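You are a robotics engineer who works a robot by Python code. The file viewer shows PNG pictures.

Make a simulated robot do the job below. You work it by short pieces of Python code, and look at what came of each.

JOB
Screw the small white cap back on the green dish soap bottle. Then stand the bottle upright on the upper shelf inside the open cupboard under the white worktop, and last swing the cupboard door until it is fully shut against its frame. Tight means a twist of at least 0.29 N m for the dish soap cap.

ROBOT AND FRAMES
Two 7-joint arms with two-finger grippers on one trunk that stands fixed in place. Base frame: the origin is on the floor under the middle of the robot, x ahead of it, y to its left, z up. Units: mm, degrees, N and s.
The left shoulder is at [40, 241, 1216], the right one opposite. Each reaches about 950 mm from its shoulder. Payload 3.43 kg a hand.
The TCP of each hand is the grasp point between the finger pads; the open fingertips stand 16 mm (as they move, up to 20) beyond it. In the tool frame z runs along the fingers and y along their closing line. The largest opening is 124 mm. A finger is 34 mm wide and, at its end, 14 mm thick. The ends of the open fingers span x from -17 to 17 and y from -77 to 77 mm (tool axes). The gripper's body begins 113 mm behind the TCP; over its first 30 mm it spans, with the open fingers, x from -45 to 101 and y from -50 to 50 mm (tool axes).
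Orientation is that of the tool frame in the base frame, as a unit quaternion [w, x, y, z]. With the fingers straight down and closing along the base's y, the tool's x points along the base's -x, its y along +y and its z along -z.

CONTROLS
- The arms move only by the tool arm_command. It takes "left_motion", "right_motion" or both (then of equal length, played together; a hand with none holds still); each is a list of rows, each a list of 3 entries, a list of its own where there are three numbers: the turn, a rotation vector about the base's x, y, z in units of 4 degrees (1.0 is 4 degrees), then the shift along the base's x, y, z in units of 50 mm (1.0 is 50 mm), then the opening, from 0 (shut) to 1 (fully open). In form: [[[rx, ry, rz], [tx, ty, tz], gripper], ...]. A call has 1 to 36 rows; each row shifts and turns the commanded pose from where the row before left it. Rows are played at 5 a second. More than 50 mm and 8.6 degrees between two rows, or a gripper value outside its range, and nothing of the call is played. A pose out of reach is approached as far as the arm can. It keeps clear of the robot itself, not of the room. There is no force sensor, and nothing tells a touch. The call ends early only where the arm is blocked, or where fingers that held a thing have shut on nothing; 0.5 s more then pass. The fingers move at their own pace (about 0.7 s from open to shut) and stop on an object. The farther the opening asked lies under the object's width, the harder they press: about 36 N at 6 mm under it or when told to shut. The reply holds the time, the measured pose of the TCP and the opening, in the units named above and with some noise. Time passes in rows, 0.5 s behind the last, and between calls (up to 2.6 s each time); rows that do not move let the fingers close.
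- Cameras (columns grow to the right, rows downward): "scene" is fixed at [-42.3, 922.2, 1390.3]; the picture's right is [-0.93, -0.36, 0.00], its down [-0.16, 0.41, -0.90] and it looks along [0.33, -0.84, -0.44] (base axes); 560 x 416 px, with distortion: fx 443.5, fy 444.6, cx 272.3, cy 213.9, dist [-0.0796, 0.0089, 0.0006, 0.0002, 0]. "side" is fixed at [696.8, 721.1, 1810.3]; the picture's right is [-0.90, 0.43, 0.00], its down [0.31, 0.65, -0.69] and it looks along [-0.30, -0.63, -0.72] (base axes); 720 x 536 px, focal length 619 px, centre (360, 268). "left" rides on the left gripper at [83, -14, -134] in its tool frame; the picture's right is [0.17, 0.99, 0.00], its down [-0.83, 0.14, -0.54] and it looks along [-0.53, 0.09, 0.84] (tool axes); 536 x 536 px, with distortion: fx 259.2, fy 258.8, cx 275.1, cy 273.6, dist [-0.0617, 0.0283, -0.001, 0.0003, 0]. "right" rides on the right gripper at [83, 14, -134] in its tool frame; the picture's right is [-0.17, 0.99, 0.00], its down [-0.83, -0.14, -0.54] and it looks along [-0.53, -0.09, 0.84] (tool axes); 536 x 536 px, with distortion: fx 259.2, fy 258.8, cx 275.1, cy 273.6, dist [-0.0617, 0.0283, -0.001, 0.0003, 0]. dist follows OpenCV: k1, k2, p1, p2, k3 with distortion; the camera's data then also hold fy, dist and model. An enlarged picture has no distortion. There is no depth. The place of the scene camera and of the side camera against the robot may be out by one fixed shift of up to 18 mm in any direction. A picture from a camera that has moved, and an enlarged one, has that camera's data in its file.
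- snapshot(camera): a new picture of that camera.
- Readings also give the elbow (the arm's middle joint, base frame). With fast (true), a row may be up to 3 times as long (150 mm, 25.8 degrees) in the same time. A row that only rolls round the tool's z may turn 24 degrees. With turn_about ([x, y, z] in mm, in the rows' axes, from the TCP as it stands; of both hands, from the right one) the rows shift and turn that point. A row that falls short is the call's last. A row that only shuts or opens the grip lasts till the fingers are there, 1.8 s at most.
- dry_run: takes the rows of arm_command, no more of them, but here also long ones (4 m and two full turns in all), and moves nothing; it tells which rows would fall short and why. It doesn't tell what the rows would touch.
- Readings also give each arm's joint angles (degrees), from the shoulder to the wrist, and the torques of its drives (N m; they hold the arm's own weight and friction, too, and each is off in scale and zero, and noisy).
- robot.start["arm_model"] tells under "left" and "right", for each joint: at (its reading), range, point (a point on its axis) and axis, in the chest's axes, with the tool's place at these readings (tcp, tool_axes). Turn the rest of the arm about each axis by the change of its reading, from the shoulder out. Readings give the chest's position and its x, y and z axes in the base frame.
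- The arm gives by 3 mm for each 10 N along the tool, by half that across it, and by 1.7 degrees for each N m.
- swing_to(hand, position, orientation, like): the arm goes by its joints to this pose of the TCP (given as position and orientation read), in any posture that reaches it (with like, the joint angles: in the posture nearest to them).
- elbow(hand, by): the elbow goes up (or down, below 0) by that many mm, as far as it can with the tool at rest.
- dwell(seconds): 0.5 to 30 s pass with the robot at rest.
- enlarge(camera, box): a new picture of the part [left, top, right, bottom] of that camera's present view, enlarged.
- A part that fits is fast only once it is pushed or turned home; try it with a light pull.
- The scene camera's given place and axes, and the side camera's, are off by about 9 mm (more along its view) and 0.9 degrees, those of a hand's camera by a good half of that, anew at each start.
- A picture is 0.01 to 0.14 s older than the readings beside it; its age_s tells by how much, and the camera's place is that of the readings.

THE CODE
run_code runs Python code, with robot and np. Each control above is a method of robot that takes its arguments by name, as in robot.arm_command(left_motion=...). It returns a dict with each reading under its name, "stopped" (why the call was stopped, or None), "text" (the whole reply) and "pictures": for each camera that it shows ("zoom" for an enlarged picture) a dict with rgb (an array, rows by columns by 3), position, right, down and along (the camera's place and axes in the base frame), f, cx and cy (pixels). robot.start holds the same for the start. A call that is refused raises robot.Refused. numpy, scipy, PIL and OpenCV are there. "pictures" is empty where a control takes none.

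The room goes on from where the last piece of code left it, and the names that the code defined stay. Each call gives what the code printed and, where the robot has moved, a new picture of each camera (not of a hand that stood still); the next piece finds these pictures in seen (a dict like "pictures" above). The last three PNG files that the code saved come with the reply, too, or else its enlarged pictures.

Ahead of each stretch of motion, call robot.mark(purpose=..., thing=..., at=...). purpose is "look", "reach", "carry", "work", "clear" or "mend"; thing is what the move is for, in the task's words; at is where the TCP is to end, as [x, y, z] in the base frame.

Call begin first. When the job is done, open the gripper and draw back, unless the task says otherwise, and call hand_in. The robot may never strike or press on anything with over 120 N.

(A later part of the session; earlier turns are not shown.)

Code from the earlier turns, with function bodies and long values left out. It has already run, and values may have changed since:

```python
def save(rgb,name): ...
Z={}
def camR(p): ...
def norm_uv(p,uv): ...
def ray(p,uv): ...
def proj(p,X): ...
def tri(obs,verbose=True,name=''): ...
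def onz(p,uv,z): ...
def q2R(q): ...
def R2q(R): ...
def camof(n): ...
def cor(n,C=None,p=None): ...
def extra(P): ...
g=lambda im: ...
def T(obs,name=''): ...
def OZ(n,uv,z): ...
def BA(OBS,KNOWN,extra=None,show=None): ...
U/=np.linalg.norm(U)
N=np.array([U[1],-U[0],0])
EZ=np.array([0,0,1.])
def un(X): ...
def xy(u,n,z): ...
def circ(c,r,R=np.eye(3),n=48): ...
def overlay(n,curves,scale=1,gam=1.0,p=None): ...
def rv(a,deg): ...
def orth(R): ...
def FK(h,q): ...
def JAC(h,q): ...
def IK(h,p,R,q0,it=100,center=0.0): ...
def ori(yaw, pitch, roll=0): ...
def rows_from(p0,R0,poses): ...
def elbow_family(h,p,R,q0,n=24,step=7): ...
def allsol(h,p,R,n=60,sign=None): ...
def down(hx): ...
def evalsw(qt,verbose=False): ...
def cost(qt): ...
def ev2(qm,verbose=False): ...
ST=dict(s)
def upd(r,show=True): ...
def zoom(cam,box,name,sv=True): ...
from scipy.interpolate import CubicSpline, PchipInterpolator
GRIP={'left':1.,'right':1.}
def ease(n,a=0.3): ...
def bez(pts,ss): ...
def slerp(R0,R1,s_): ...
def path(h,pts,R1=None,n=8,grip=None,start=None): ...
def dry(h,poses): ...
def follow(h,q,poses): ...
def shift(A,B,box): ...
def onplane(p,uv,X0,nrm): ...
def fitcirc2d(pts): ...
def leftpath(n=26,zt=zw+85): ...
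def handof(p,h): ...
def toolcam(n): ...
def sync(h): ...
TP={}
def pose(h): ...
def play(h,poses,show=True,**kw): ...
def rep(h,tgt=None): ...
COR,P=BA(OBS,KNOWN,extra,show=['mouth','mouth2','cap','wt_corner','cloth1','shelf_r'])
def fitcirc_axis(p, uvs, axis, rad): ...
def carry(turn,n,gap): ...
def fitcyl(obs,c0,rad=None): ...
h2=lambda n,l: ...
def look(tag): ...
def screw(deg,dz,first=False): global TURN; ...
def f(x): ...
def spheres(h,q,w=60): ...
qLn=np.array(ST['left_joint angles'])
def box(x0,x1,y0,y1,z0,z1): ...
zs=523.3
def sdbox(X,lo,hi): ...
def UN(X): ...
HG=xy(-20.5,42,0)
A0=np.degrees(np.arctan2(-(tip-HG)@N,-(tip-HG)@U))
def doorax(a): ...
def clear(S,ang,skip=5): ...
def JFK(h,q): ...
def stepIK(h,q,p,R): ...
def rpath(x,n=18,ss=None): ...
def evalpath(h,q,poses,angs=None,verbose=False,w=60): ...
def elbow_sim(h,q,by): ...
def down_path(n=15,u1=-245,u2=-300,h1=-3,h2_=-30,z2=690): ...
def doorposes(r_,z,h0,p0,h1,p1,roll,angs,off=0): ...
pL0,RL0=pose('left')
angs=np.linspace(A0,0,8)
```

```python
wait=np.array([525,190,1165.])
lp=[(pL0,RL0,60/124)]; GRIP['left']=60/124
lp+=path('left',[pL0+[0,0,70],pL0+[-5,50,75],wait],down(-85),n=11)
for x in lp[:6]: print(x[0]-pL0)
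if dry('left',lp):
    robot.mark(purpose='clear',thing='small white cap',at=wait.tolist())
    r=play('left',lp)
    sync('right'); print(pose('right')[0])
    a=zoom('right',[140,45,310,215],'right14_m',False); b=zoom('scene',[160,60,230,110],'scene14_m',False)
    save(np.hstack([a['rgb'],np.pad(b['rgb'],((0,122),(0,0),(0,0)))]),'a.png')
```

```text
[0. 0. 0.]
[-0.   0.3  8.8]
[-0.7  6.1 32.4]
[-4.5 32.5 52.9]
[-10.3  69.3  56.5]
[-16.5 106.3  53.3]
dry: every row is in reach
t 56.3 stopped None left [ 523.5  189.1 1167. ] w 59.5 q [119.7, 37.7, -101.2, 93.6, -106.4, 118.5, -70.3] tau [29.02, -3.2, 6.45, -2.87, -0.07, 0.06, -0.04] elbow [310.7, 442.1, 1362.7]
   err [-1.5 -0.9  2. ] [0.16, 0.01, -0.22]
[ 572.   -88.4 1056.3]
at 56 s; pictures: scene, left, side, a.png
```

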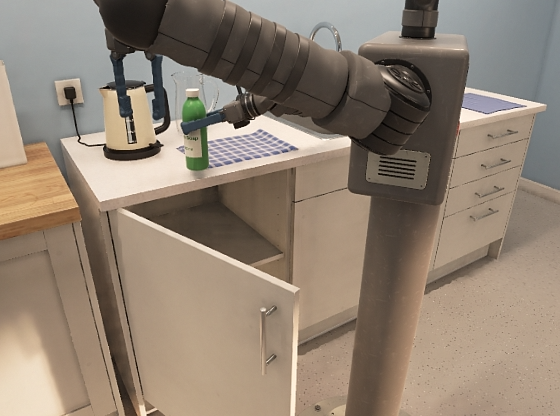

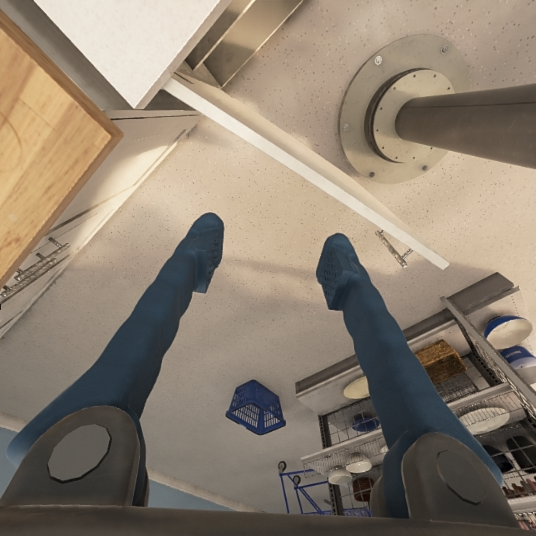

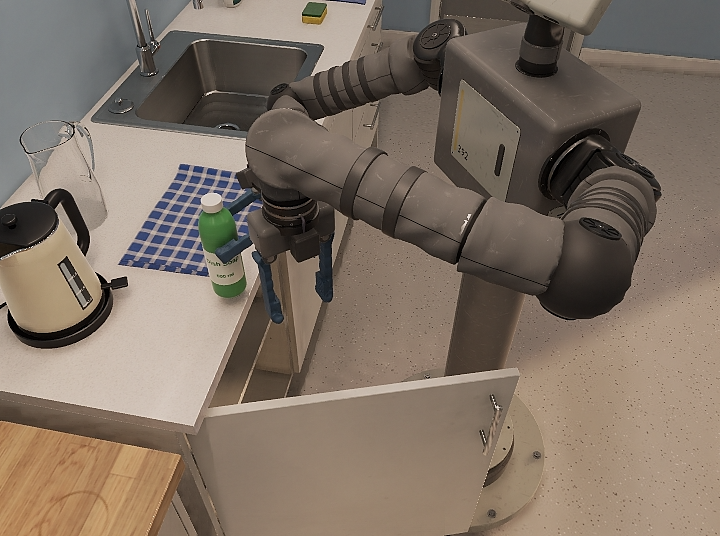

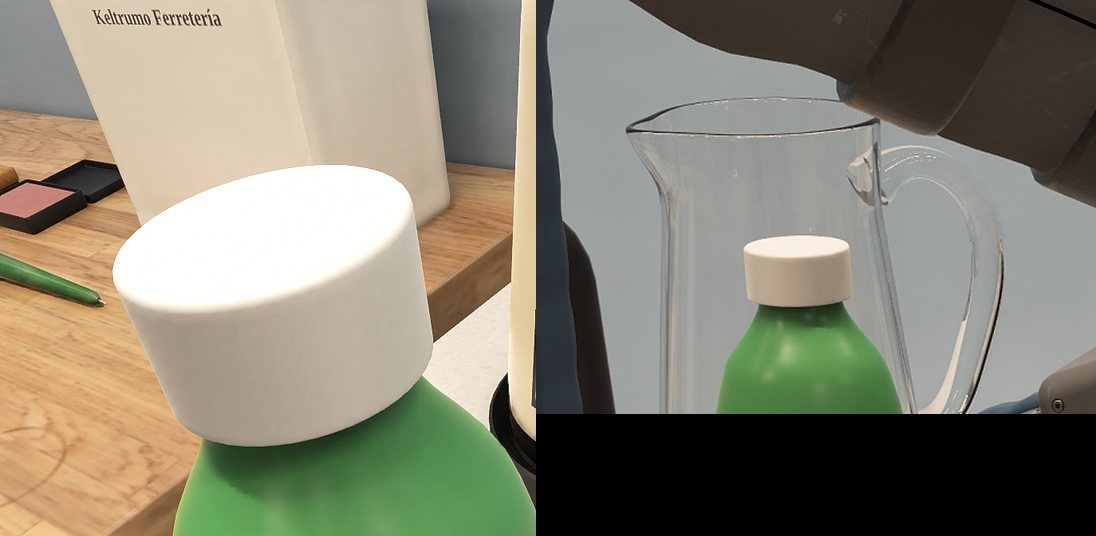

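```python
TP['right']=(np.array([572.1,-89.6,1056.6]),pose('right')[1]); S0,RS0=pose('right')
dp=down_path(16,z2=686)
if dry('right',dp):
    robot.mark(purpose='carry',thing='green dish soap bottle',at=xy(-360,165,zs+126).tolist())
    r=play('right',dp); print(un(ST['right_elbow']))
```

```text
dry: every row is in reach
t 60.0 stopped None right [509.7 -63.4 686.7] w 60.1 q [31.5, 5.7, -90.3, 73.4, 11.2, -123.4, -22.6] tau [14.5, -5.57, 5.59, 5.86, -2.01, -1.77, 0.0] elbow [231.1, -245.4, 902.5]
   err [0.4 1.7 0.7] [0.04, -0.22, 0.37]
[-610.5 -146.1  902.5]
at 60 s; pictures: scene, right, side
```

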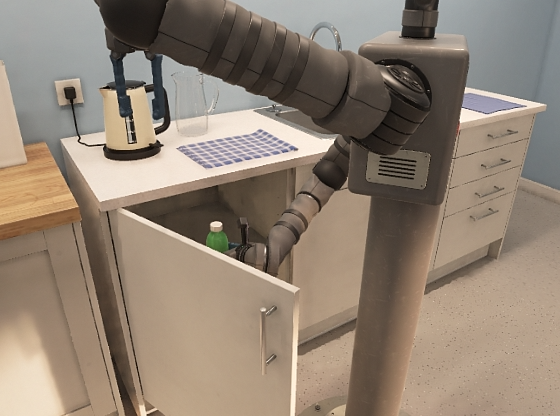

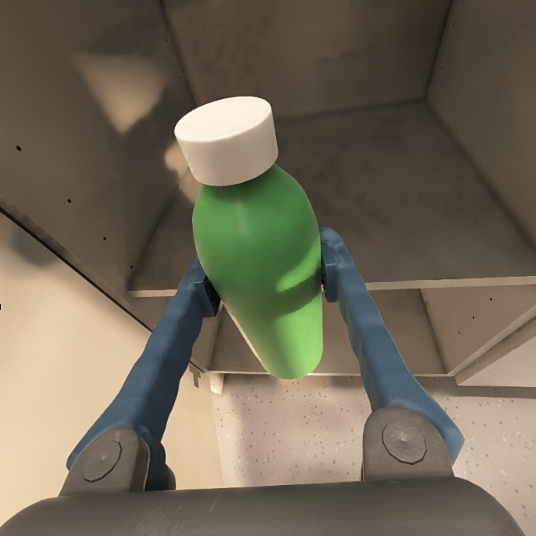

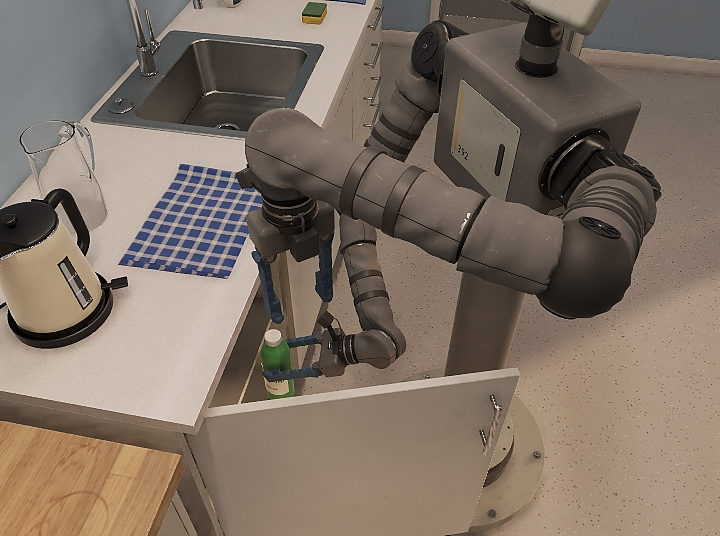

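```python
Z['right15']=robot.snapshot(camera='right')['pictures']['right']; print(handof(Z['right15'],'right')[0],pose('right')[0])
a=zoom('right',[105,250,195,340],'right15_l',False); b=zoom('right',[400,235,500,335],'right15_r',False)
nf=un(P['shelf_r'])[1]; print(un(P['shelf_r']),un(OZ('left_h',(168,170),zs)))
edge=[[xy(u,nf,zs) for u in np.linspace(-600,-40,30)]]
save(np.hstack([overlay('right15_l',edge,1,.7),overlay('right15_r',edge,1,.7)]),'a.png')
save(np.hstack([overlay('right15_l',[],1,.7),overlay('right15_r',[],1,.7)]),'b.png')
c=zoom('right',[180,205,360,385],'right15_p',False); save(np.hstack([Z['right2_p']['rgb'],c['rgb']]),'c.png')
```

```text
[510.5 -64.6 686.9] [509.3 -65.1 686. ]
[-600.6   72.6  523.6] [-40.   72.4 523.3]
at 60 s; pictures: a.png, b.png, c.png
```

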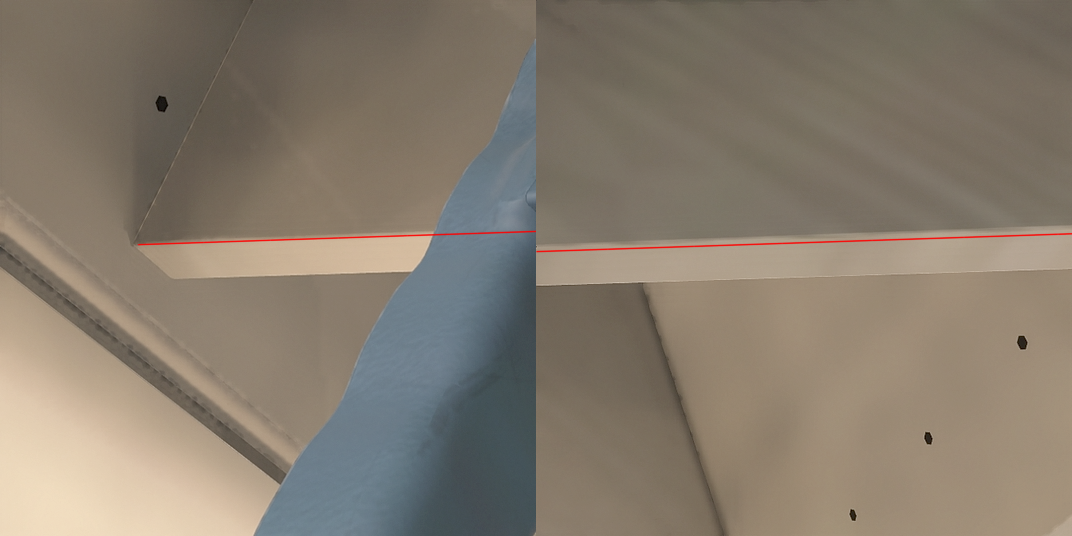

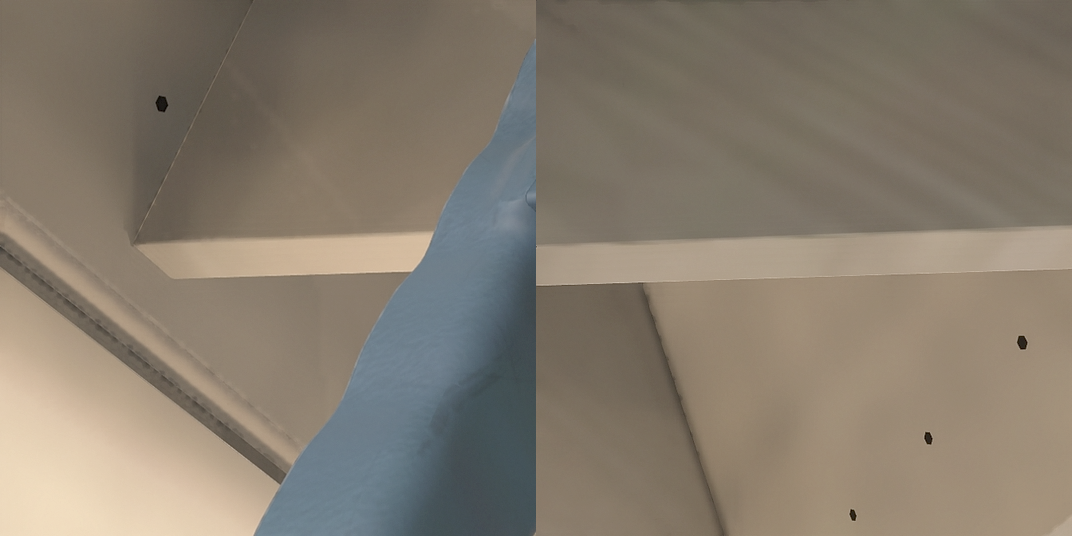

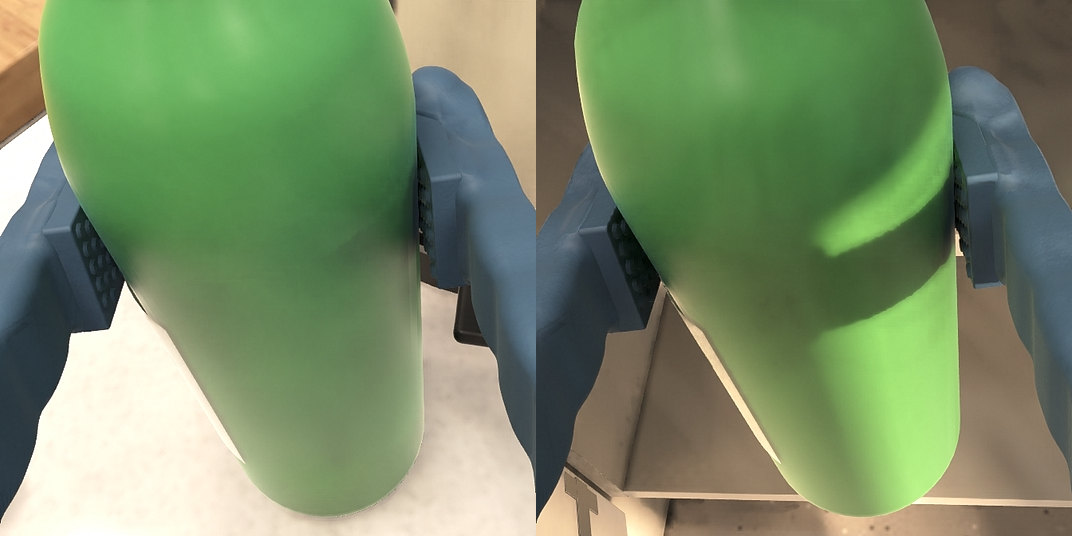

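```python
zs=524.0
F1=xy(-355,170,647.5)
robot.mark(purpose='carry',thing='green dish soap bottle',at=F1.tolist())
r=upd(robot.elbow(hand='right',by=-35),False); rep('right',pose('right')); print(un(ST['right_elbow']))
p0,R0=pose('right')
ip=path('right',[xy(-330,70,664),xy(-355,172,670),xy(-355,170,668),F1],ori(-32,20,0),n=11)
m_,q2=evalpath('right',np.array(ST['right_joint angles']),ip,verbose=True)
if m_.min()>30 and dry('right',ip):
    r=play('right',ip); print(un(ST['right_elbow']))
```

```text
t 61.1 stopped None right [510.  -63.8 686.7] w 60.1 q [19.7, 3.9, -72.0, 73.3, -13.1, -110.8, -39.6] tau [12.75, -7.29, 4.25, 7.96, -2.2, -1.43, -0.06] elbow [174.5, -236.3, 872.9]
   err [0.7 1.4 0.7] [0.01, -0.11, 0.04]
[-636.9 -197.   872.9]
[-302.  -24.  685.] [  20.    4.  -72.   74.  -13. -111.  -40.] 0 el [-640. -196.  873.] {}
[-306.   -9.  682.] [  21.    6.  -72.   73.  -12. -109.  -40.] 0 el [-644. -187.  875.] {}
[-313.   14.  678.] [  22.    7.  -72.   73.  -12. -107.  -40.] 0 el [-648. -174.  879.] {}
[-320.   38.  675.] [  23.    9.  -72.   72.  -11. -104.  -40.] 0 el [-652. -160.  883.] {}
[-326.   63.  673.] [  25.   11.  -72.   71.  -11. -102.  -41.] 0 el [-656. -147.  889.] {'top': (59, 20)}
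[-333.   87.  671.] [ 27.  12. -72.  70. -10. -99. -41.] 0 el [-659. -135.  894.] {'top': (53, 20)}
[-340.  112.  669.] [ 28.  14. -72.  68. -10. -96. -41.] 0 el [-661. -123.  900.] {'top': (54, 20)}
[-346.  137.  667.] [ 30.  15. -72.  66.  -9. -93. -42.] 0 el [-661. -112.  907.] {'top': (51, 7)}
[-352.  159.  664.] [ 31.  16. -73.  63.  -9. -90. -42.] 0 el [-660. -103.  913.] {'top': (38, 7)}
[-355.  170.  653.] [ 32.  15. -74.  59. -10. -87. -40.] 0 el [-654. -102.  914.] {'top': (36, 7)}
[-355.  170.  648.] [ 32.  14. -74.  57. -11. -86. -40.] 0 el [-650. -104.  914.] {'top': (38, 7)}
dry: every row is in reach
t 64.0 stopped None right [ 636.4 -227.7  649.6] w 60.1 q [31.5, 14.2, -72.3, 57.6, -12.6, -85.2, -40.8] tau [13.93, -0.74, 4.38, 4.36, -0.1, -0.15, -0.02] elbow [238.7, -304.3, 911.5]
   err [-0.8  0.8  2.1] [-0.0, -0.19, 0.16]
[-653.3 -105.   911.5]
at 64 s; pictures: scene, right, side
```

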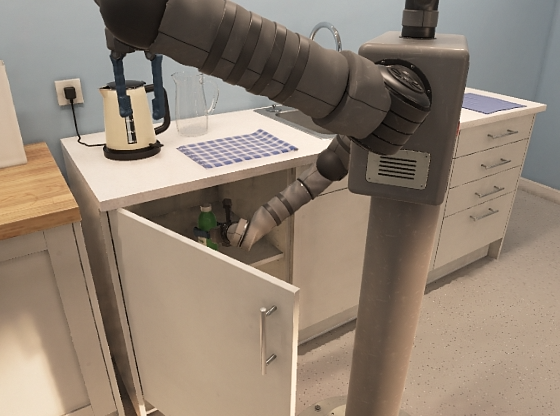

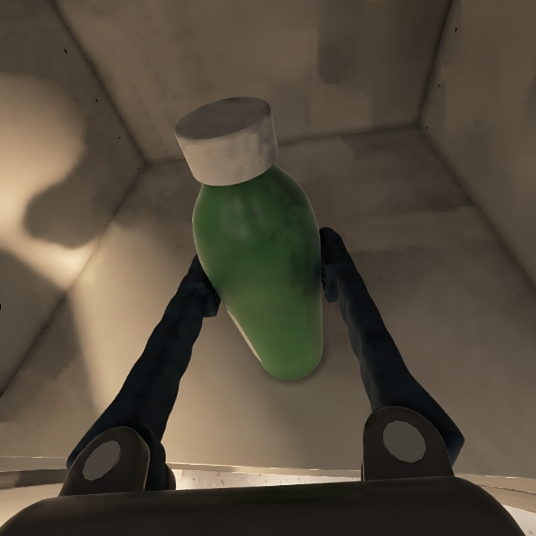

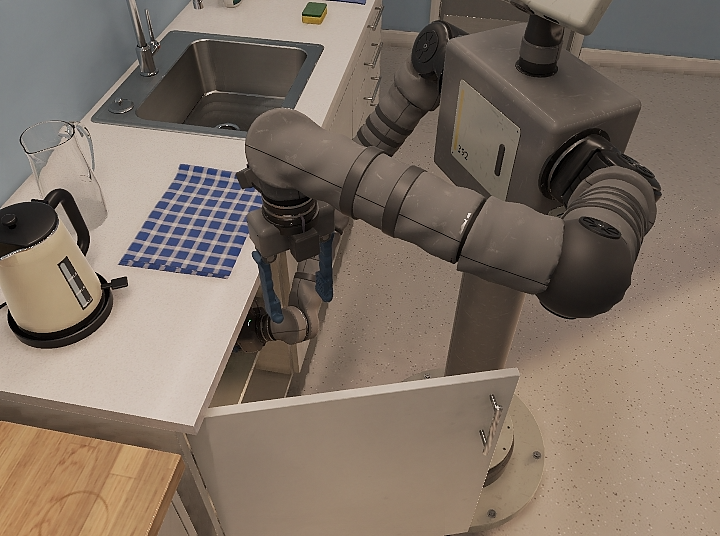

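```python
p0,R0=pose('right'); hd=rv(EZ,-32)@[1.,0,0]; RE=ori(-45,48,0); PE=xy(-765,-75,580)
Lk=np.array([p0,p0-hd*70+[0,0,3],xy(-395,15,652),xy(-480,-50,640),xy(-620,-72,610),PE]); t=np.concatenate([[0],np.cumsum(np.linalg.norm(np.diff(Lk,axis=0),axis=1))]); print(t); t/=t[-1]
ss=ease(16,0.25); pp=PchipInterpolator(t,UN(Lk))(ss); go=100/124
op=[(p0,R0,go)]+[(xy(*p_),slerp(R0,RE,np.clip((s_-t[1])/(1-t[1]),0,1)),go) for p_,s_ in zip(pp,ss)]
m_,q3=evalpath('right',np.array(ST['right_joint angles']),op,verbose=True,w=100)
for a in(0,10,15,20,25,30,45): print(a,{k:int(v.min()) for k,v in clear(spheres('right',q3[-1],100),a).items()})
print(max(np.linalg.norm(r_[1]) for r_ in rows_from(p0,R0,op)), un(T([('right0',(89,130)),('side0',(333,166))])))
```

```text
[  0.   70.1 162.  269.7 414.5 562.6]
[-355.  170.  648.] [ 31.  14. -72.  57. -12. -85. -41.] 0 el [-651. -108.  911.] {'top': (42, 7)}
[-355.  161.  648.] [ 31.  14. -72.  59. -12. -87. -41.] 0 el [-654. -111.  909.] {'top': (46, 7)}
[-356.  137.  649.] [ 28.  14. -71.  63. -12. -90. -40.] 0 el [-662. -120.  902.] {'top': (60, 7)}
[-360.  102.  650.] [ 25.  14. -71.  68. -13. -95. -40.] 0 el [-673. -135.  892.] {}
[-371.   61.  651.] [  21.   15.  -69.   74.  -11. -101.  -40.] 0 el [-690. -153.  881.] {}
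[-390.   22.  652.] [  16.   15.  -67.   81.  -10. -106.  -40.] 0 el [-712. -173.  872.] {}
[-416.  -10.  650.] [  11.   17.  -66.   88.   -9. -110.  -39.] 0 el [-738. -190.  866.] {}
[-452.  -38.  645.] [   6.   20.  -65.   93.   -9. -112.  -38.] 0 el [-771. -205.  864.] {}
[-490.  -53.  638.] [   2.   23.  -64.   98.   -8. -112.  -36.] 0 el [-804. -212.  869.] {}
[-531.  -62.  630.] [  -2.   28.  -63.  102.   -7. -112.  -35.] 0 el [-837. -214.  878.] {}
[-573.  -68.  620.] [  -6.   32.  -62.  105.   -6. -110.  -33.] 0 el [-870. -213.  892.] {}
[-616.  -72.  611.] [  -9.   37.  -62.  107.   -5. -107.  -30.] 0 el [-901. -208.  909.] {}
[-658.  -73.  602.] [ -11.   42.  -61.  109.   -4. -104.  -28.] 0 el [-928. -200.  929.] {}
[-699.  -74.  594.] [ -13.   47.  -61.  109.   -3. -100.  -25.] 0 el [-951. -191.  951.] {}
[-734.  -75.  586.] [-15.  51. -62. 109.  -3. -96. -23.] 0 el [-967. -183.  970.] {}
[-757.  -75.  582.] [-16.  54. -62. 109.  -3. -93. -22.] 0 el [-977. -177.  983.] {}
[-765.  -75.  580.] [-16.  55. -62. 109.  -3. -92. -21.] 0 el [-980. -175.  988.] {}
0 {'top': 134, 'cab': 89, 'shelf': 168, 'door': 123, 'handle': 154, 'body': 185}
10 {'top': 134, 'cab': 89, 'shelf': 168, 'door': 83, 'handle': 133, 'body': 185}
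15 {'top': 134, 'cab': 89, 'shelf': 168, 'door': 93, 'handle': 134, 'body': 185}
20 {'top': 134, 'cab': 89, 'shelf': 168, 'door': 102, 'handle': 140, 'body': 185}
25 {'top': 134, 'cab': 89, 'shelf': 168, 'door': 124, 'handle': 162, 'body': 185}
30 {'top': 134, 'cab': 89, 'shelf': 168, 'door': 146, 'handle': 185, 'body': 185}
45 {'top': 134, 'cab': 89, 'shelf': 168, 'door': 267, 'handle': 296, 'body': 185}
 [ 125.5 -635.6  705.3] res [0.4 0.4]
0.9153371021970906 [-986.9    1.4  705.3]
at 64 s; pictures: none, as the robot has not moved
```

```python
if dry('right',op):
    robot.mark(purpose='clear',thing='green dish soap bottle',at=PE.tolist())
    r=play('right',op); print(un(ST['right_elbow']))
    a=zoom('scene',[150,185,290,275],'scene16',False)
    bb=np.array([635.8,-227.2,zs])
    save(overlay('scene16',[circ(bb+[0,0,215],17),circ(bb+[0,0,4],31.3)],2,0.6),'a.png')
```

```text
dry: every row is in reach
t 68.4 stopped None right [ 195.  -410.8  583.1] w 99.2 q [-16.2, 55.2, -62.5, 109.0, -3.5, -91.4, -21.0] tau [-0.36, 10.47, 2.4, 5.17, -0.49, -0.64, -0.05] elbow [-10.6, -525.0, 987.2]
   err [-1.3  1.1  3.1] [0.08, -0.28, 0.22]
[-979.1 -173.8  987.2]
at 68 s; pictures: scene, right, side, a.png
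```

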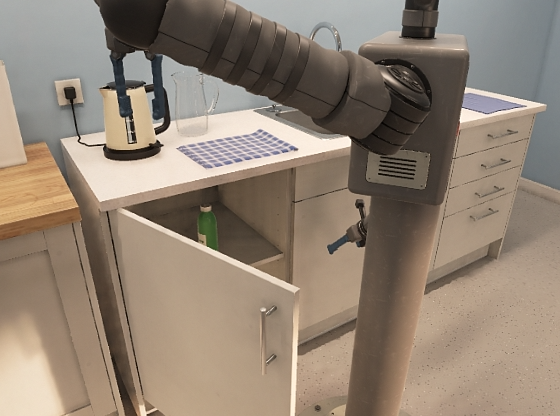

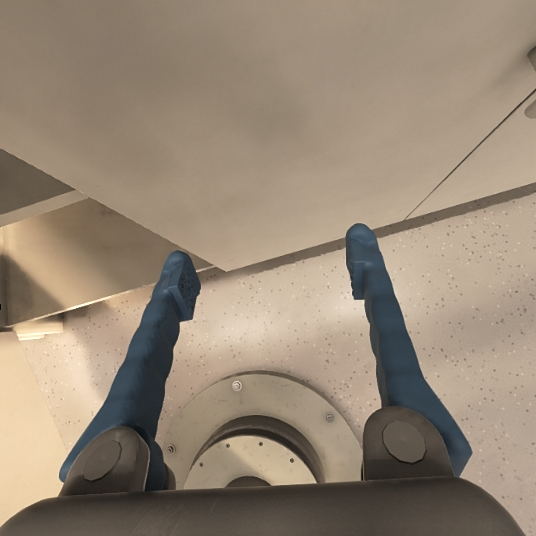

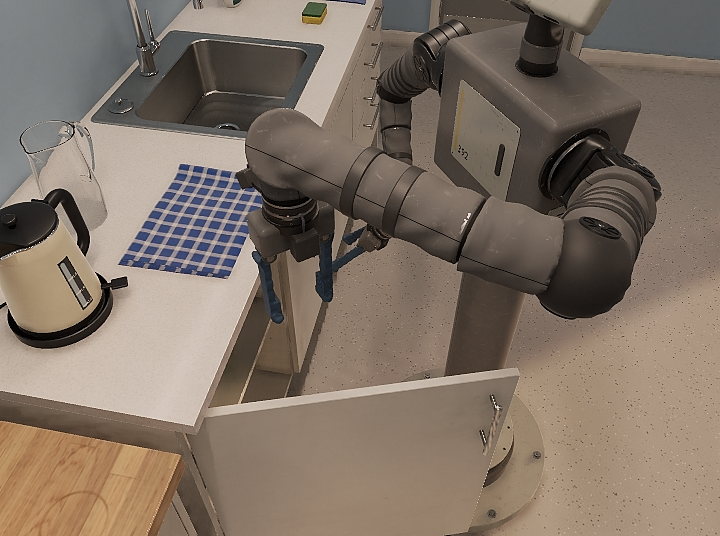

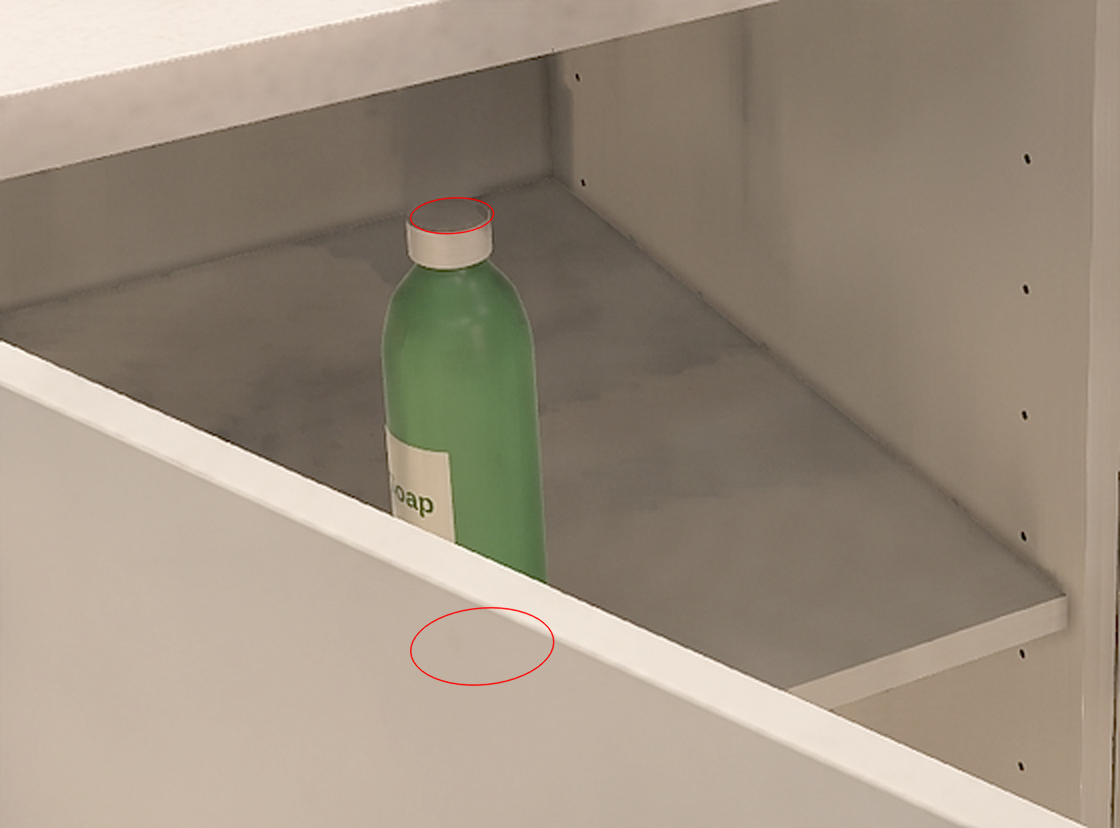

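```python
def doorposes(r_,z,h0,p0,r0,h1,p1,r1,angs,off=0):
    out=[]
    for a in angs:
        t=np.clip(1-a/A0,0,1); R=ori(h0+(h1-h0)*t,p0+(p1-p0)*t,r0+(r1-r0)*t); al,ou=doorax(a)
        tips=np.array([[x,y,8.6] for x in(-10,10) for y in(-7,7)])@R.T
        k=np.argmin(tips@ou); out.append((HG+al*r_+EZ*z+ou*(7.3+off-tips[k]@ou),R,0.))
    return out
qLn=np.array(ST['left_joint angles']); sync('left'); angs=np.linspace(A0,0,7)
def approach(d0,n):
    al,ou=doorax(A0); return path('left',[d0[0]+ou*120+[60,-10,300],d0[0]+ou*95+[0,0,20],d0[0]+ou*22],d0[1],n=n,grip=0.)
for prm in[(380,720,-106,50,10,-85,42,40),(380,700,-106,50,10,-80,45,40),(380,720,-106,50,10,-90,30,45),(420,720,-106,50,10,-90,38,45),(330,720,-106,50,10,-82,42,45)]:
    dps=doorposes(*prm,angs); ap=approach(dps[0],7); print(prm)
    q=qLn
    for i,(x,a) in enumerate(zip(ap+dps,[A0]*7+list(angs))):
        q,e=IK('left',x[0],x[1],q); S_=spheres('left',q,4); S_=np.delete(S_,[22,23,24,26,27,28],0); d=clear(S_,a)
        if i in(3,4,7,10,12,13): print('  ',un(x[0]).round(),q.round(),round(e),{k:(int(v.min()),int(v.argmin())) for k,v in d.items() if v.min()<70})
```

```text
(380, 720, -106, 50, 10, -85, 42, 40)
   [ -38. -309.  905.] [  88.   72. -102.  109.  -95.   80.  -95.] 0 {}
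   [ -53. -330.  815.] [  76.   71. -104.  103.  -85.   67. -110.] 0 {}
   [-133. -322.  720.] [  62.   62. -105.   97.  -73.   53. -122.] 0 {'door': (18, 20)}
   [-320. -193.  720.] [  63.   41. -110.  106.  -98.   26.  -76.] 0 {'door': (39, 21)}
   [-389.  -53.  720.] [  62.   20. -107.   88. -103.   23.  -68.] 0 {'door': (21, 21)}
   [-400.   23.  720.] [  61.   11. -104.   74.  -92.   24.  -82.] 0 {'top': (27, 17), 'door': (14, 21)}
(380, 700, -106, 50, 10, -80, 45, 40)
   [ -37. -307.  892.] [  87.   72. -102.  108.  -95.   78.  -95.] 0 {}
   [ -53. -329.  799.] [  74.   70. -104.  101.  -84.   65. -111.] 0 {}
   [-133. -322.  700.] [  60.   61. -105.   94.  -72.   52. -124.] 0 {'door': (18, 20)}
   [-320. -193.  700.] [  62.   39. -112.  105. -105.   24.  -66.] 0 {'door': (40, 21)}
   [-389.  -53.  700.] [  60.   19. -106.   88. -119.   25.  -52.] 0 {'door': (23, 21)}
   [-400.   24.  700.] [  61.    9. -106.   73. -108.   23.  -61.] 0 {'top': (34, 20), 'door': (15, 21)}
(380, 720, -106, 50, 10, -90, 30, 45)
   [ -38. -309.  905.] [  88.   72. -102.  109.  -95.   80.  -95.] 0 {}
   [ -53. -330.  815.] [  76.   71. -104.  103.  -85.   67. -110.] 0 {}
   [-133. -322.  720.] [  62.   62. -105.   97.  -73.   53. -122.] 0 {'door': (18, 20)}
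   [-321. -192.  720.] [  57.   42. -104.  102.  -79.   29. -103.] 0 {'door': (43, 21)}
   [-389.  -53.  720.] [  52.   23.  -95.   83.  -75.   28. -115.] 0 {'door': (27, 21)}
   [-400.   21.  720.] [  49.   12.  -87.   66.  -70.   34. -131.] 0 {'top': (47, 17), 'door': (22, 21)}
(420, 720, -106, 50, 10, -90, 38, 45)
   [ -49. -339.  910.] [  90.   77. -104.  114.  -96.   80.  -95.] 0 {}
   [ -66. -365.  818.] [  78.   77. -108.  109.  -85.   65. -109.] 0 {}
   [-147. -359.  720.] [  64.   67. -110.  103.  -72.   49. -122.] 0 {'door': (18, 20)}
   [-353. -215.  720.] [  64.   40. -115.  109. -100.   21.  -73.] 0 {'door': (38, 21)}
   [-428.  -61.  720.] [  62.   17. -110.   88.  -94.   18.  -79.] 0 {'door': (20, 21)}
   [-440.   22.  720.] [  58.    8. -102.   71.  -81.   24. -103.] 0 {'top': (31, 17), 'door': (15, 21)}
(330, 720, -106, 50, 10, -82, 42, 45)
   [ -23. -269.  901.] [  86.   66. -100.  101.  -94.   80.  -97.] 0 {}
   [ -37. -285.  812.] [  74.   65. -100.   95.  -84.   70. -111.] 0 {}
   [-115. -275.  720.] [  61.   56. -100.   89.  -74.   59. -124.] 0 {'door': (18, 20)}
   [-279. -164.  720.] [  59.   41. -102.   99.  -89.   33.  -92.] 0 {'door': (40, 21)}
   [-340.  -42.  720.] [  60.   24. -101.   85.  -95.   27.  -84.] 0 {'top': (66, 17), 'door': (23, 21)}
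   [-350.   23.  720.] [ 59.  15. -98.  74. -92.  27. -92.] 0 {'top': (27, 17), 'door': (18, 21)}
at 68 s; pictures: none, as the robot has not moved
```

```python
prm=(360,725,-106,42,8,-86,27,52)
d0=doorposes(*prm,[A0])[0]
ap=approach(d0,17)
a_start=A0+3.5; a_end=-0.5
tt=np.arange(1,27)/26; v=np.minimum(1,tt/0.2)*np.clip((1.04-tt)/0.42,0,1); angs=a_start+(a_end-a_start)*np.cumsum(v)/v.sum(); print(angs)
dps=doorposes(*prm,angs)
q=qLn
for i,(x,a) in enumerate(zip(ap+dps,[A0]*len(ap)+list(np.clip(angs,0,A0)))):
    q,e=IK('left',x[0],x[1],q); S_=spheres('left',q,4); d=clear(S_ if i<len(ap) else np.delete(S_,[22,23,24,26,27,28],0),a)
    if i%2==0: print('  ',un(x[0]).round(),q.round(),round(e),{k:(int(v.min()),int(v.argmin())) for k,v in d.items() if v.min()<70})
rw=rows_from(*pose('left'),ap+dps); print(max(np.linalg.norm(r_[1]) for r_ in rw),max(np.linalg.norm(r_[0]) for r_ in rw)*4)
dry('left',ap+dps[1::2])
```

```text
[72.4 70.9 68.7 65.7 61.9 58.  54.2 50.3 46.4 42.5 38.6 34.7 30.9 27.  23.1 19.2 15.6 12.4  9.6  7.1  4.9  3.1  1.7  0.6 -0.1 -0.5]
   [ -84. -172. 1162.] [ 119.   39. -101.   94. -106.  118.  -71.] 0 {}
   [ -66. -196. 1130.] [ 116.   46. -100.   99. -105.  113.  -72.] 0 {}
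   [ -45. -230. 1072.] [ 109.   57.  -99.  104. -103.  104.  -77.] 0 {}
   [ -33. -261. 1004.] [100.  65. -99. 106. -99.  94. -85.] 0 {}
   [ -31. -286.  932.] [  90.   70. -100.  105.  -92.   83.  -95.] 0 {}
   [ -38. -304.  859.] [  79.   70. -101.  100.  -83.   73. -108.] 0 {}
   [ -57. -316.  788.] [  69.   67. -102.   92.  -72.   67. -124.] 0 {}
   [ -87. -316.  737.] [  61.   62. -101.   86.  -64.   65. -136.] 0 {'door': (42, 24)}
   [-106. -310.  725.] [  58.   60. -100.   85.  -62.   65. -138.] 0 {'door': (22, 24)}
   [-119. -305.  725.] [  58.   60. -100.   87.  -63.   62. -136.] 0 {'door': (47, 20)}
   [-149. -295.  725.] [  57.   59. -100.   91.  -63.   57. -133.] 0 {'door': (43, 20)}
   [-193. -275.  725.] [  55.   57.  -99.   96.  -62.   50. -130.] 0 {'door': (51, 20)}
   [-234. -249.  725.] [  54.   54.  -99.   98.  -63.   43. -127.] 0 {'door': (60, 20)}
   [-272. -217.  725.] [  53.   49.  -98.   99.  -64.   36. -124.] 0 {'door': (56, 21)}
   [-305. -180.  725.] [  52.   43.  -98.   97.  -65.   31. -122.] 0 {'door': (50, 21)}
   [-333. -138.  725.] [  51.   37.  -97.   94.  -66.   28. -122.] 0 {'door': (44, 21)}
   [-354.  -94.  725.] [  51.   31.  -95.   89.  -66.   26. -124.] 0 {'door': (39, 21)}
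   [-368.  -55.  725.] [  49.   26.  -92.   83.  -66.   26. -128.] 0 {'door': (36, 21)}
   [-375.  -23.  725.] [  48.   21.  -90.   77.  -66.   27. -133.] 0 {'door': (34, 21)}
   [-379.    1.  725.] [  48.   18.  -87.   72.  -65.   29. -137.] 0 {'top': (59, 17), 'door': (33, 21)}
   [-380.   17.  725.] [  47.   15.  -86.   69.  -65.   30. -140.] 0 {'top': (52, 17), 'door': (32, 21)}
   [-381.   24.  725.] [  47.   14.  -85.   67.  -65.   30. -142.] 0 {'top': (49, 17), 'door': (28, 21)}
0.7592813398310649 4.200193475812485
dry: every row is in reach
at 68 s; pictures: scene, side
```

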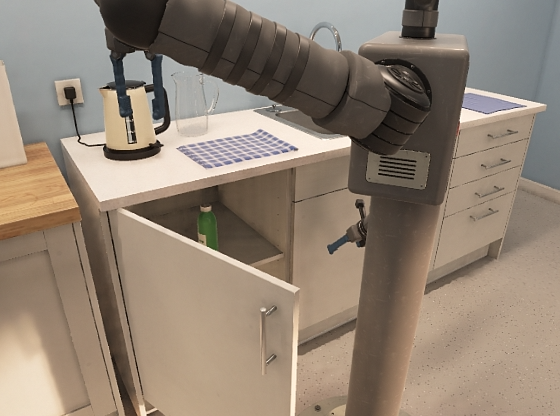

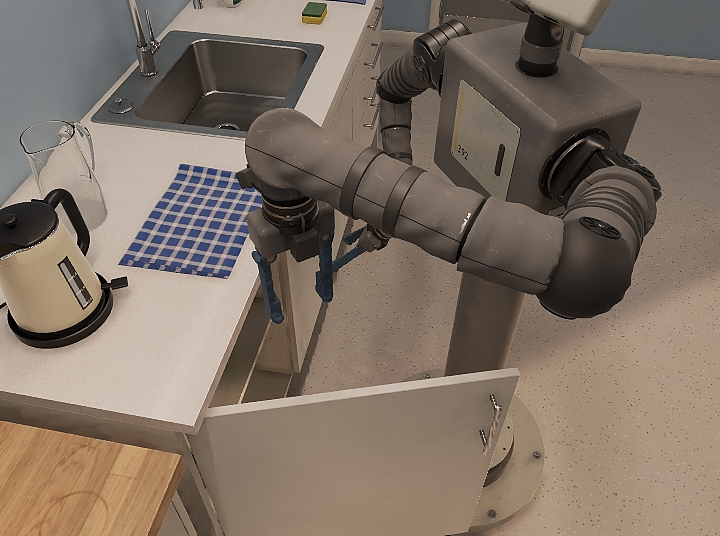

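```python
robot.mark(purpose='reach',thing='cupboard door',at=d0[0].tolist())
r=play('left',ap)
q=np.array(ST['left_joint angles']); print([ (x.round().tolist(),round(e)) for x,e in follow('left',q,dps)[::8]])
```

```text
t 72.3 stopped None left [400.3 258.2 725.4] w 0.1 q [57.0, 60.1, -98.1, 84.8, -63.4, 65.4, -137.9] tau [20.61, 8.78, 5.84, 1.17, 0.65, 0.3, -0.06] elbow [212.5, 544.2, 1094.1]
   err [0.4 0.1 0.4] [-0.1, 0.07, -0.07]
[([57.0, 60.0, -98.0, 85.0, -64.0, 65.0, -137.0], 0), ([52.0, 51.0, -97.0, 99.0, -65.0, 40.0, -125.0], 0), ([49.0, 28.0, -93.0, 86.0, -68.0, 27.0, -125.0], 0), ([47.0, 15.0, -84.0, 68.0, -66.0, 31.0, -141.0], 0)]
at 72 s; pictures: scene, left, side
```

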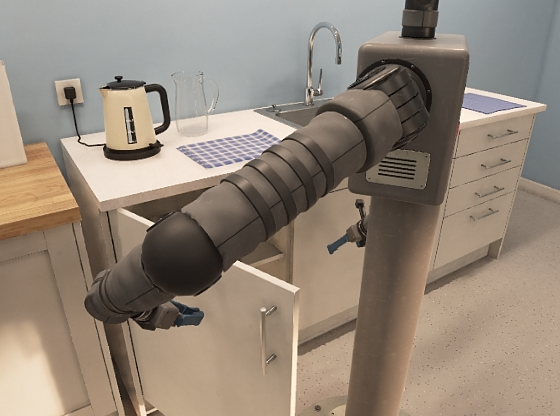

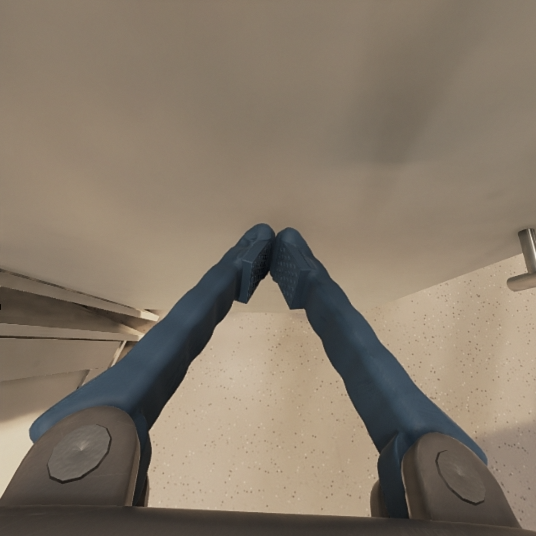

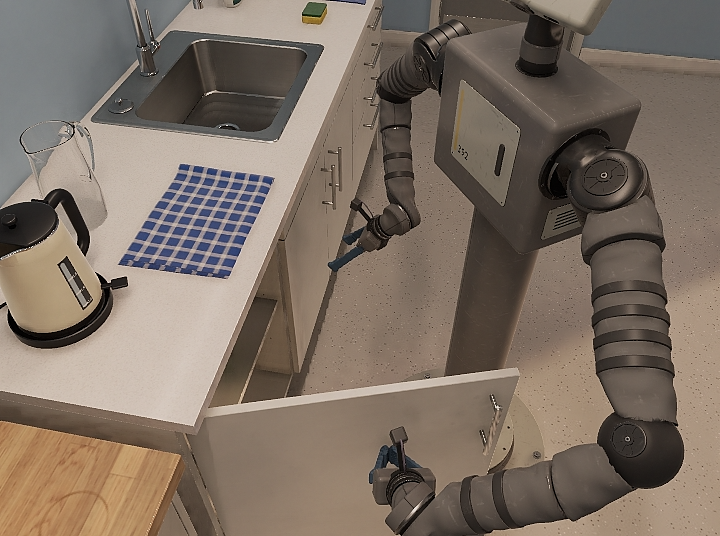

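```python
robot.mark(purpose='work',thing='cupboard door',at=dps[-1][0].tolist())
r=play('left',dps)
p,R=handof(robot.snapshot(camera='left')['pictures']['left'],'left'); print(un(p),un(dps[-1][0]))
a=zoom('scene',[250,150,340,230],'scene17',False); b=zoom('side',[235,215,335,385],'side17',False); c=zoom('right',[0,110,260,340],'right17',False)
save(overlay('scene17',[],2,0.8),'a.png');save(overlay('side17',[],1,0.8),'b.png');save(c['rgb'],'c.png')
```

```text
t 77.8 stopped None left [ 502.3 -158.6  725. ] w 0.1 q [46.3, 14.6, -83.6, 67.5, -66.8, 31.9, -141.3] tau [29.75, -4.68, 7.26, 2.09, 0.35, -1.17, -0.01] elbow [302.6, 301.1, 967.4]
   err [-2.2  3.3  0. ] [-0.12, 0.32, -0.4]
[-379.2   20.4  724.2] [-380.7   23.8  725. ]
at 78 s; pictures: scene, left, side, a.png, b.png, c.png
```

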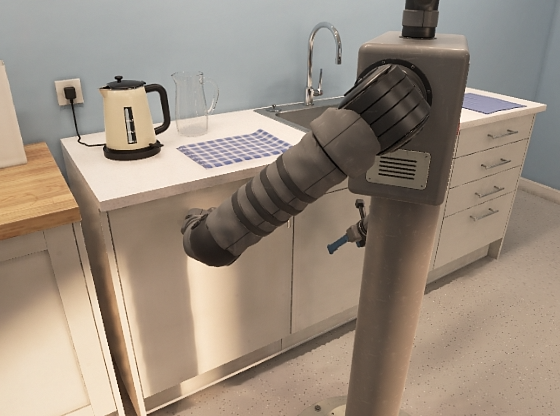

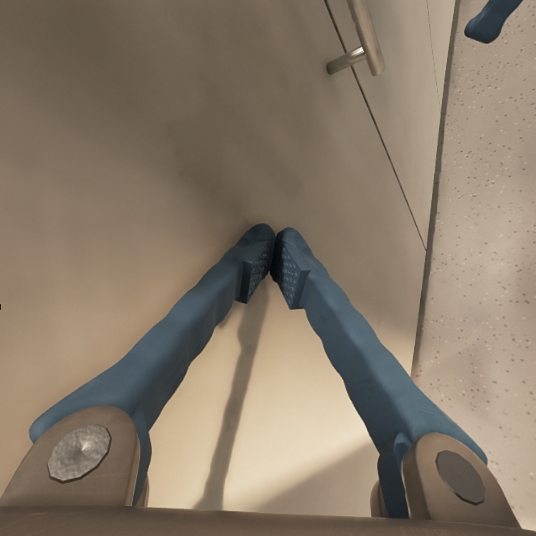

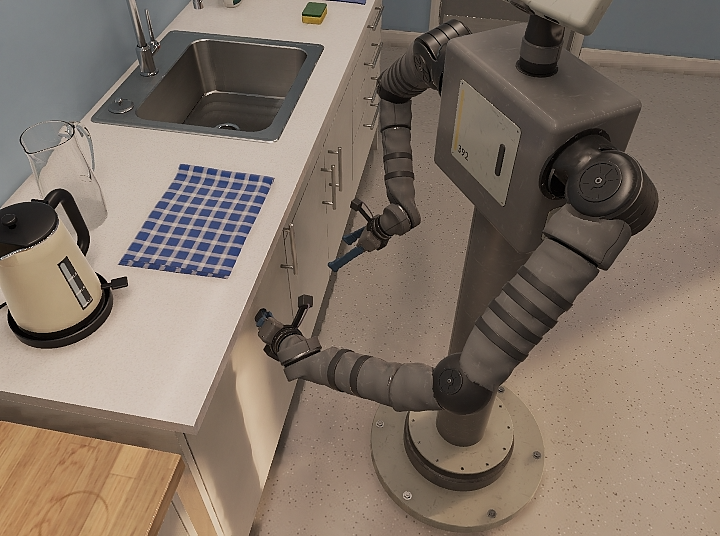

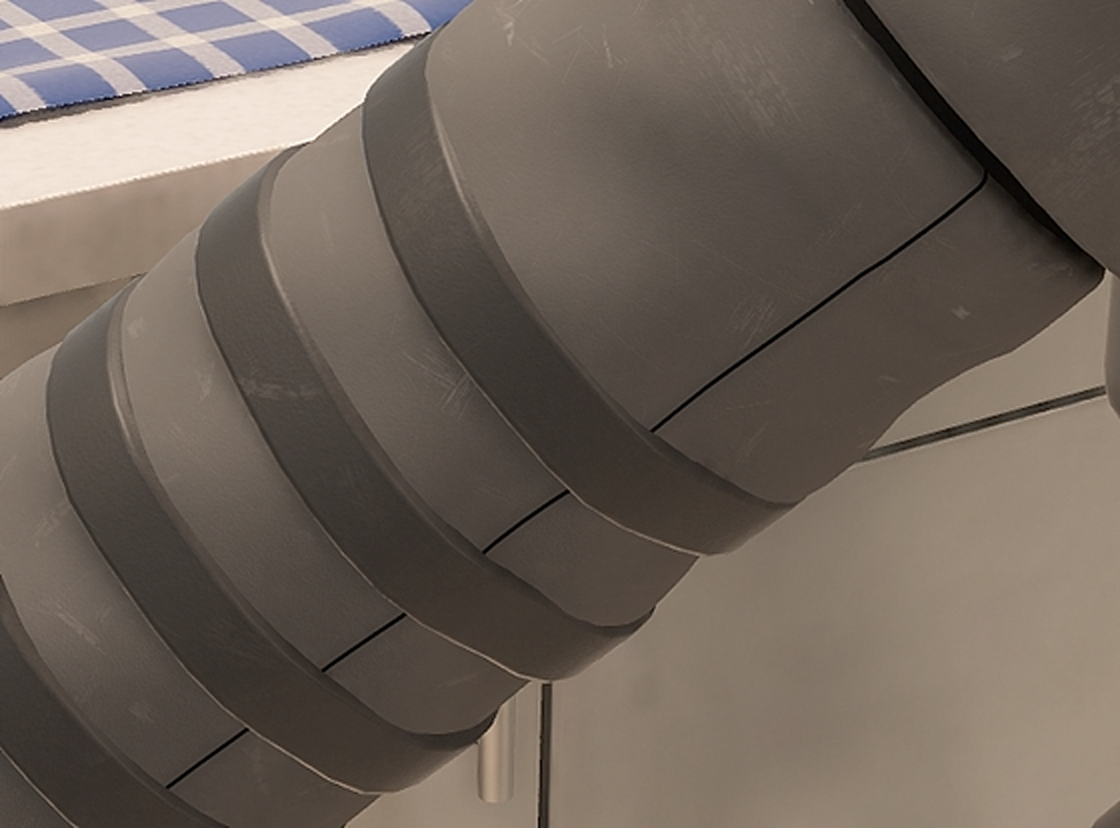

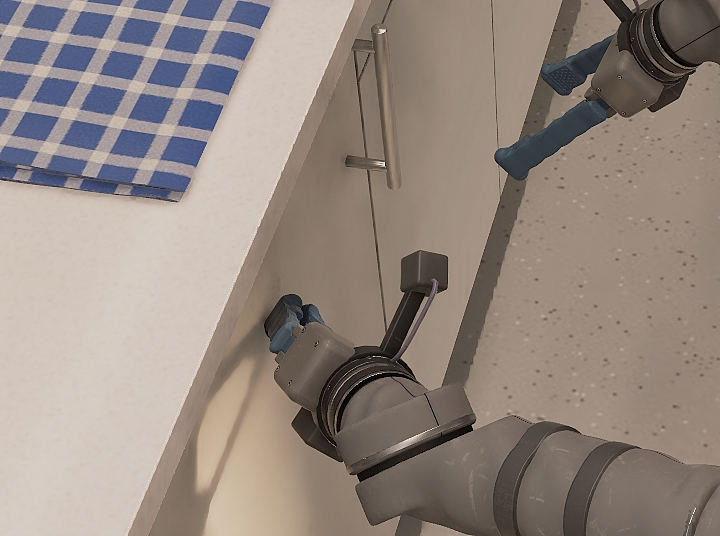

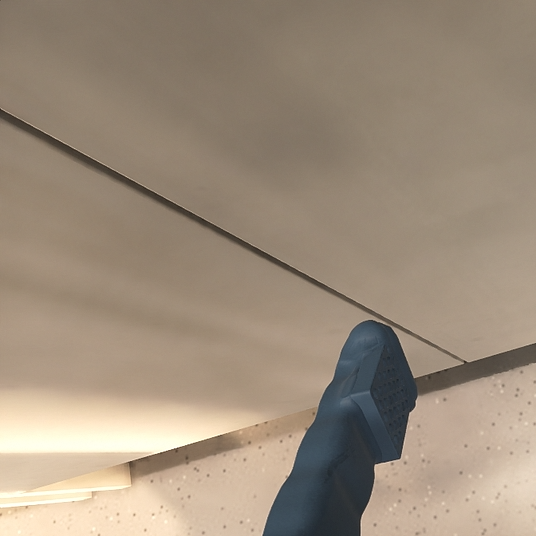

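```python
c0=zoom('right',[195,225,285,315],'right17_c',False)
p0,R0=pose('left'); PB=p0-N*125+U*25+[0,0,40]
bp=path('left',[p0-N*50,PB],rv(EZ,-6)@R0,n=7)
bp=[(p_,R_,g_) for (p_,R_,_),g_ in zip(bp,[0,0,.2,.45,.65,.65,.65])]
q=np.array(ST['left_joint angles'])
for x in bp[2:]:
    q,e=IK('left',x[0],x[1],q); print(q.round(),{k:int(v.min()) for k,v in clear(spheres('left',q,x[2]*124),0).items() if v.min()<100})
if dry('left',bp):
    robot.mark(purpose='clear',thing='cupboard door',at=PB.tolist())
    r=play('left',bp)
    c1=zoom('right',[195,225,285,315],'right18_c',False); save(np.hstack([c0['rgb'],c1['rgb']]),'a.png')
    b=zoom('side',[235,215,335,385],'side18',False); save(b['rgb'],'b.png'); print(shift(Z['side17']['rgb'],b['rgb'],(345,20,405,195)))
    k=zoom('side',[0,110,290,370],'side18_k',False); save(k['rgb'],'c.png')
```

```text
[  46.   23.  -86.   79.  -68.   29. -138.] {'top': 74, 'door': 41}
[  46.   26.  -87.   84.  -69.   29. -137.] {'top': 83, 'door': 53}
[  47.   30.  -88.   89.  -69.   29. -136.] {'top': 87, 'door': 66}
[  47.   33.  -88.   93.  -70.   30. -136.] {'top': 92, 'door': 85}
[  47.   34.  -88.   94.  -70.   30. -136.] {'top': 93, 'door': 93}
dry: every row is in reach
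t 79.7 stopped None left [418.7 -67.6 765.9] w 80.1 q [48.2, 34.4, -89.0, 94.3, -69.5, 29.4, -135.5] tau [23.79, 2.11, 5.8, 2.91, 0.45, 0.01, -0.01] elbow [281.6, 423.8, 1002.6]
   err [-0.3 -0.2  0.9] [0.29, -0.13, -0.2]
(array([-0.1, -0.1]), 0.9941685199737549)
at 80 s; pictures: scene, left, side, a.png, b.png, c.png
```

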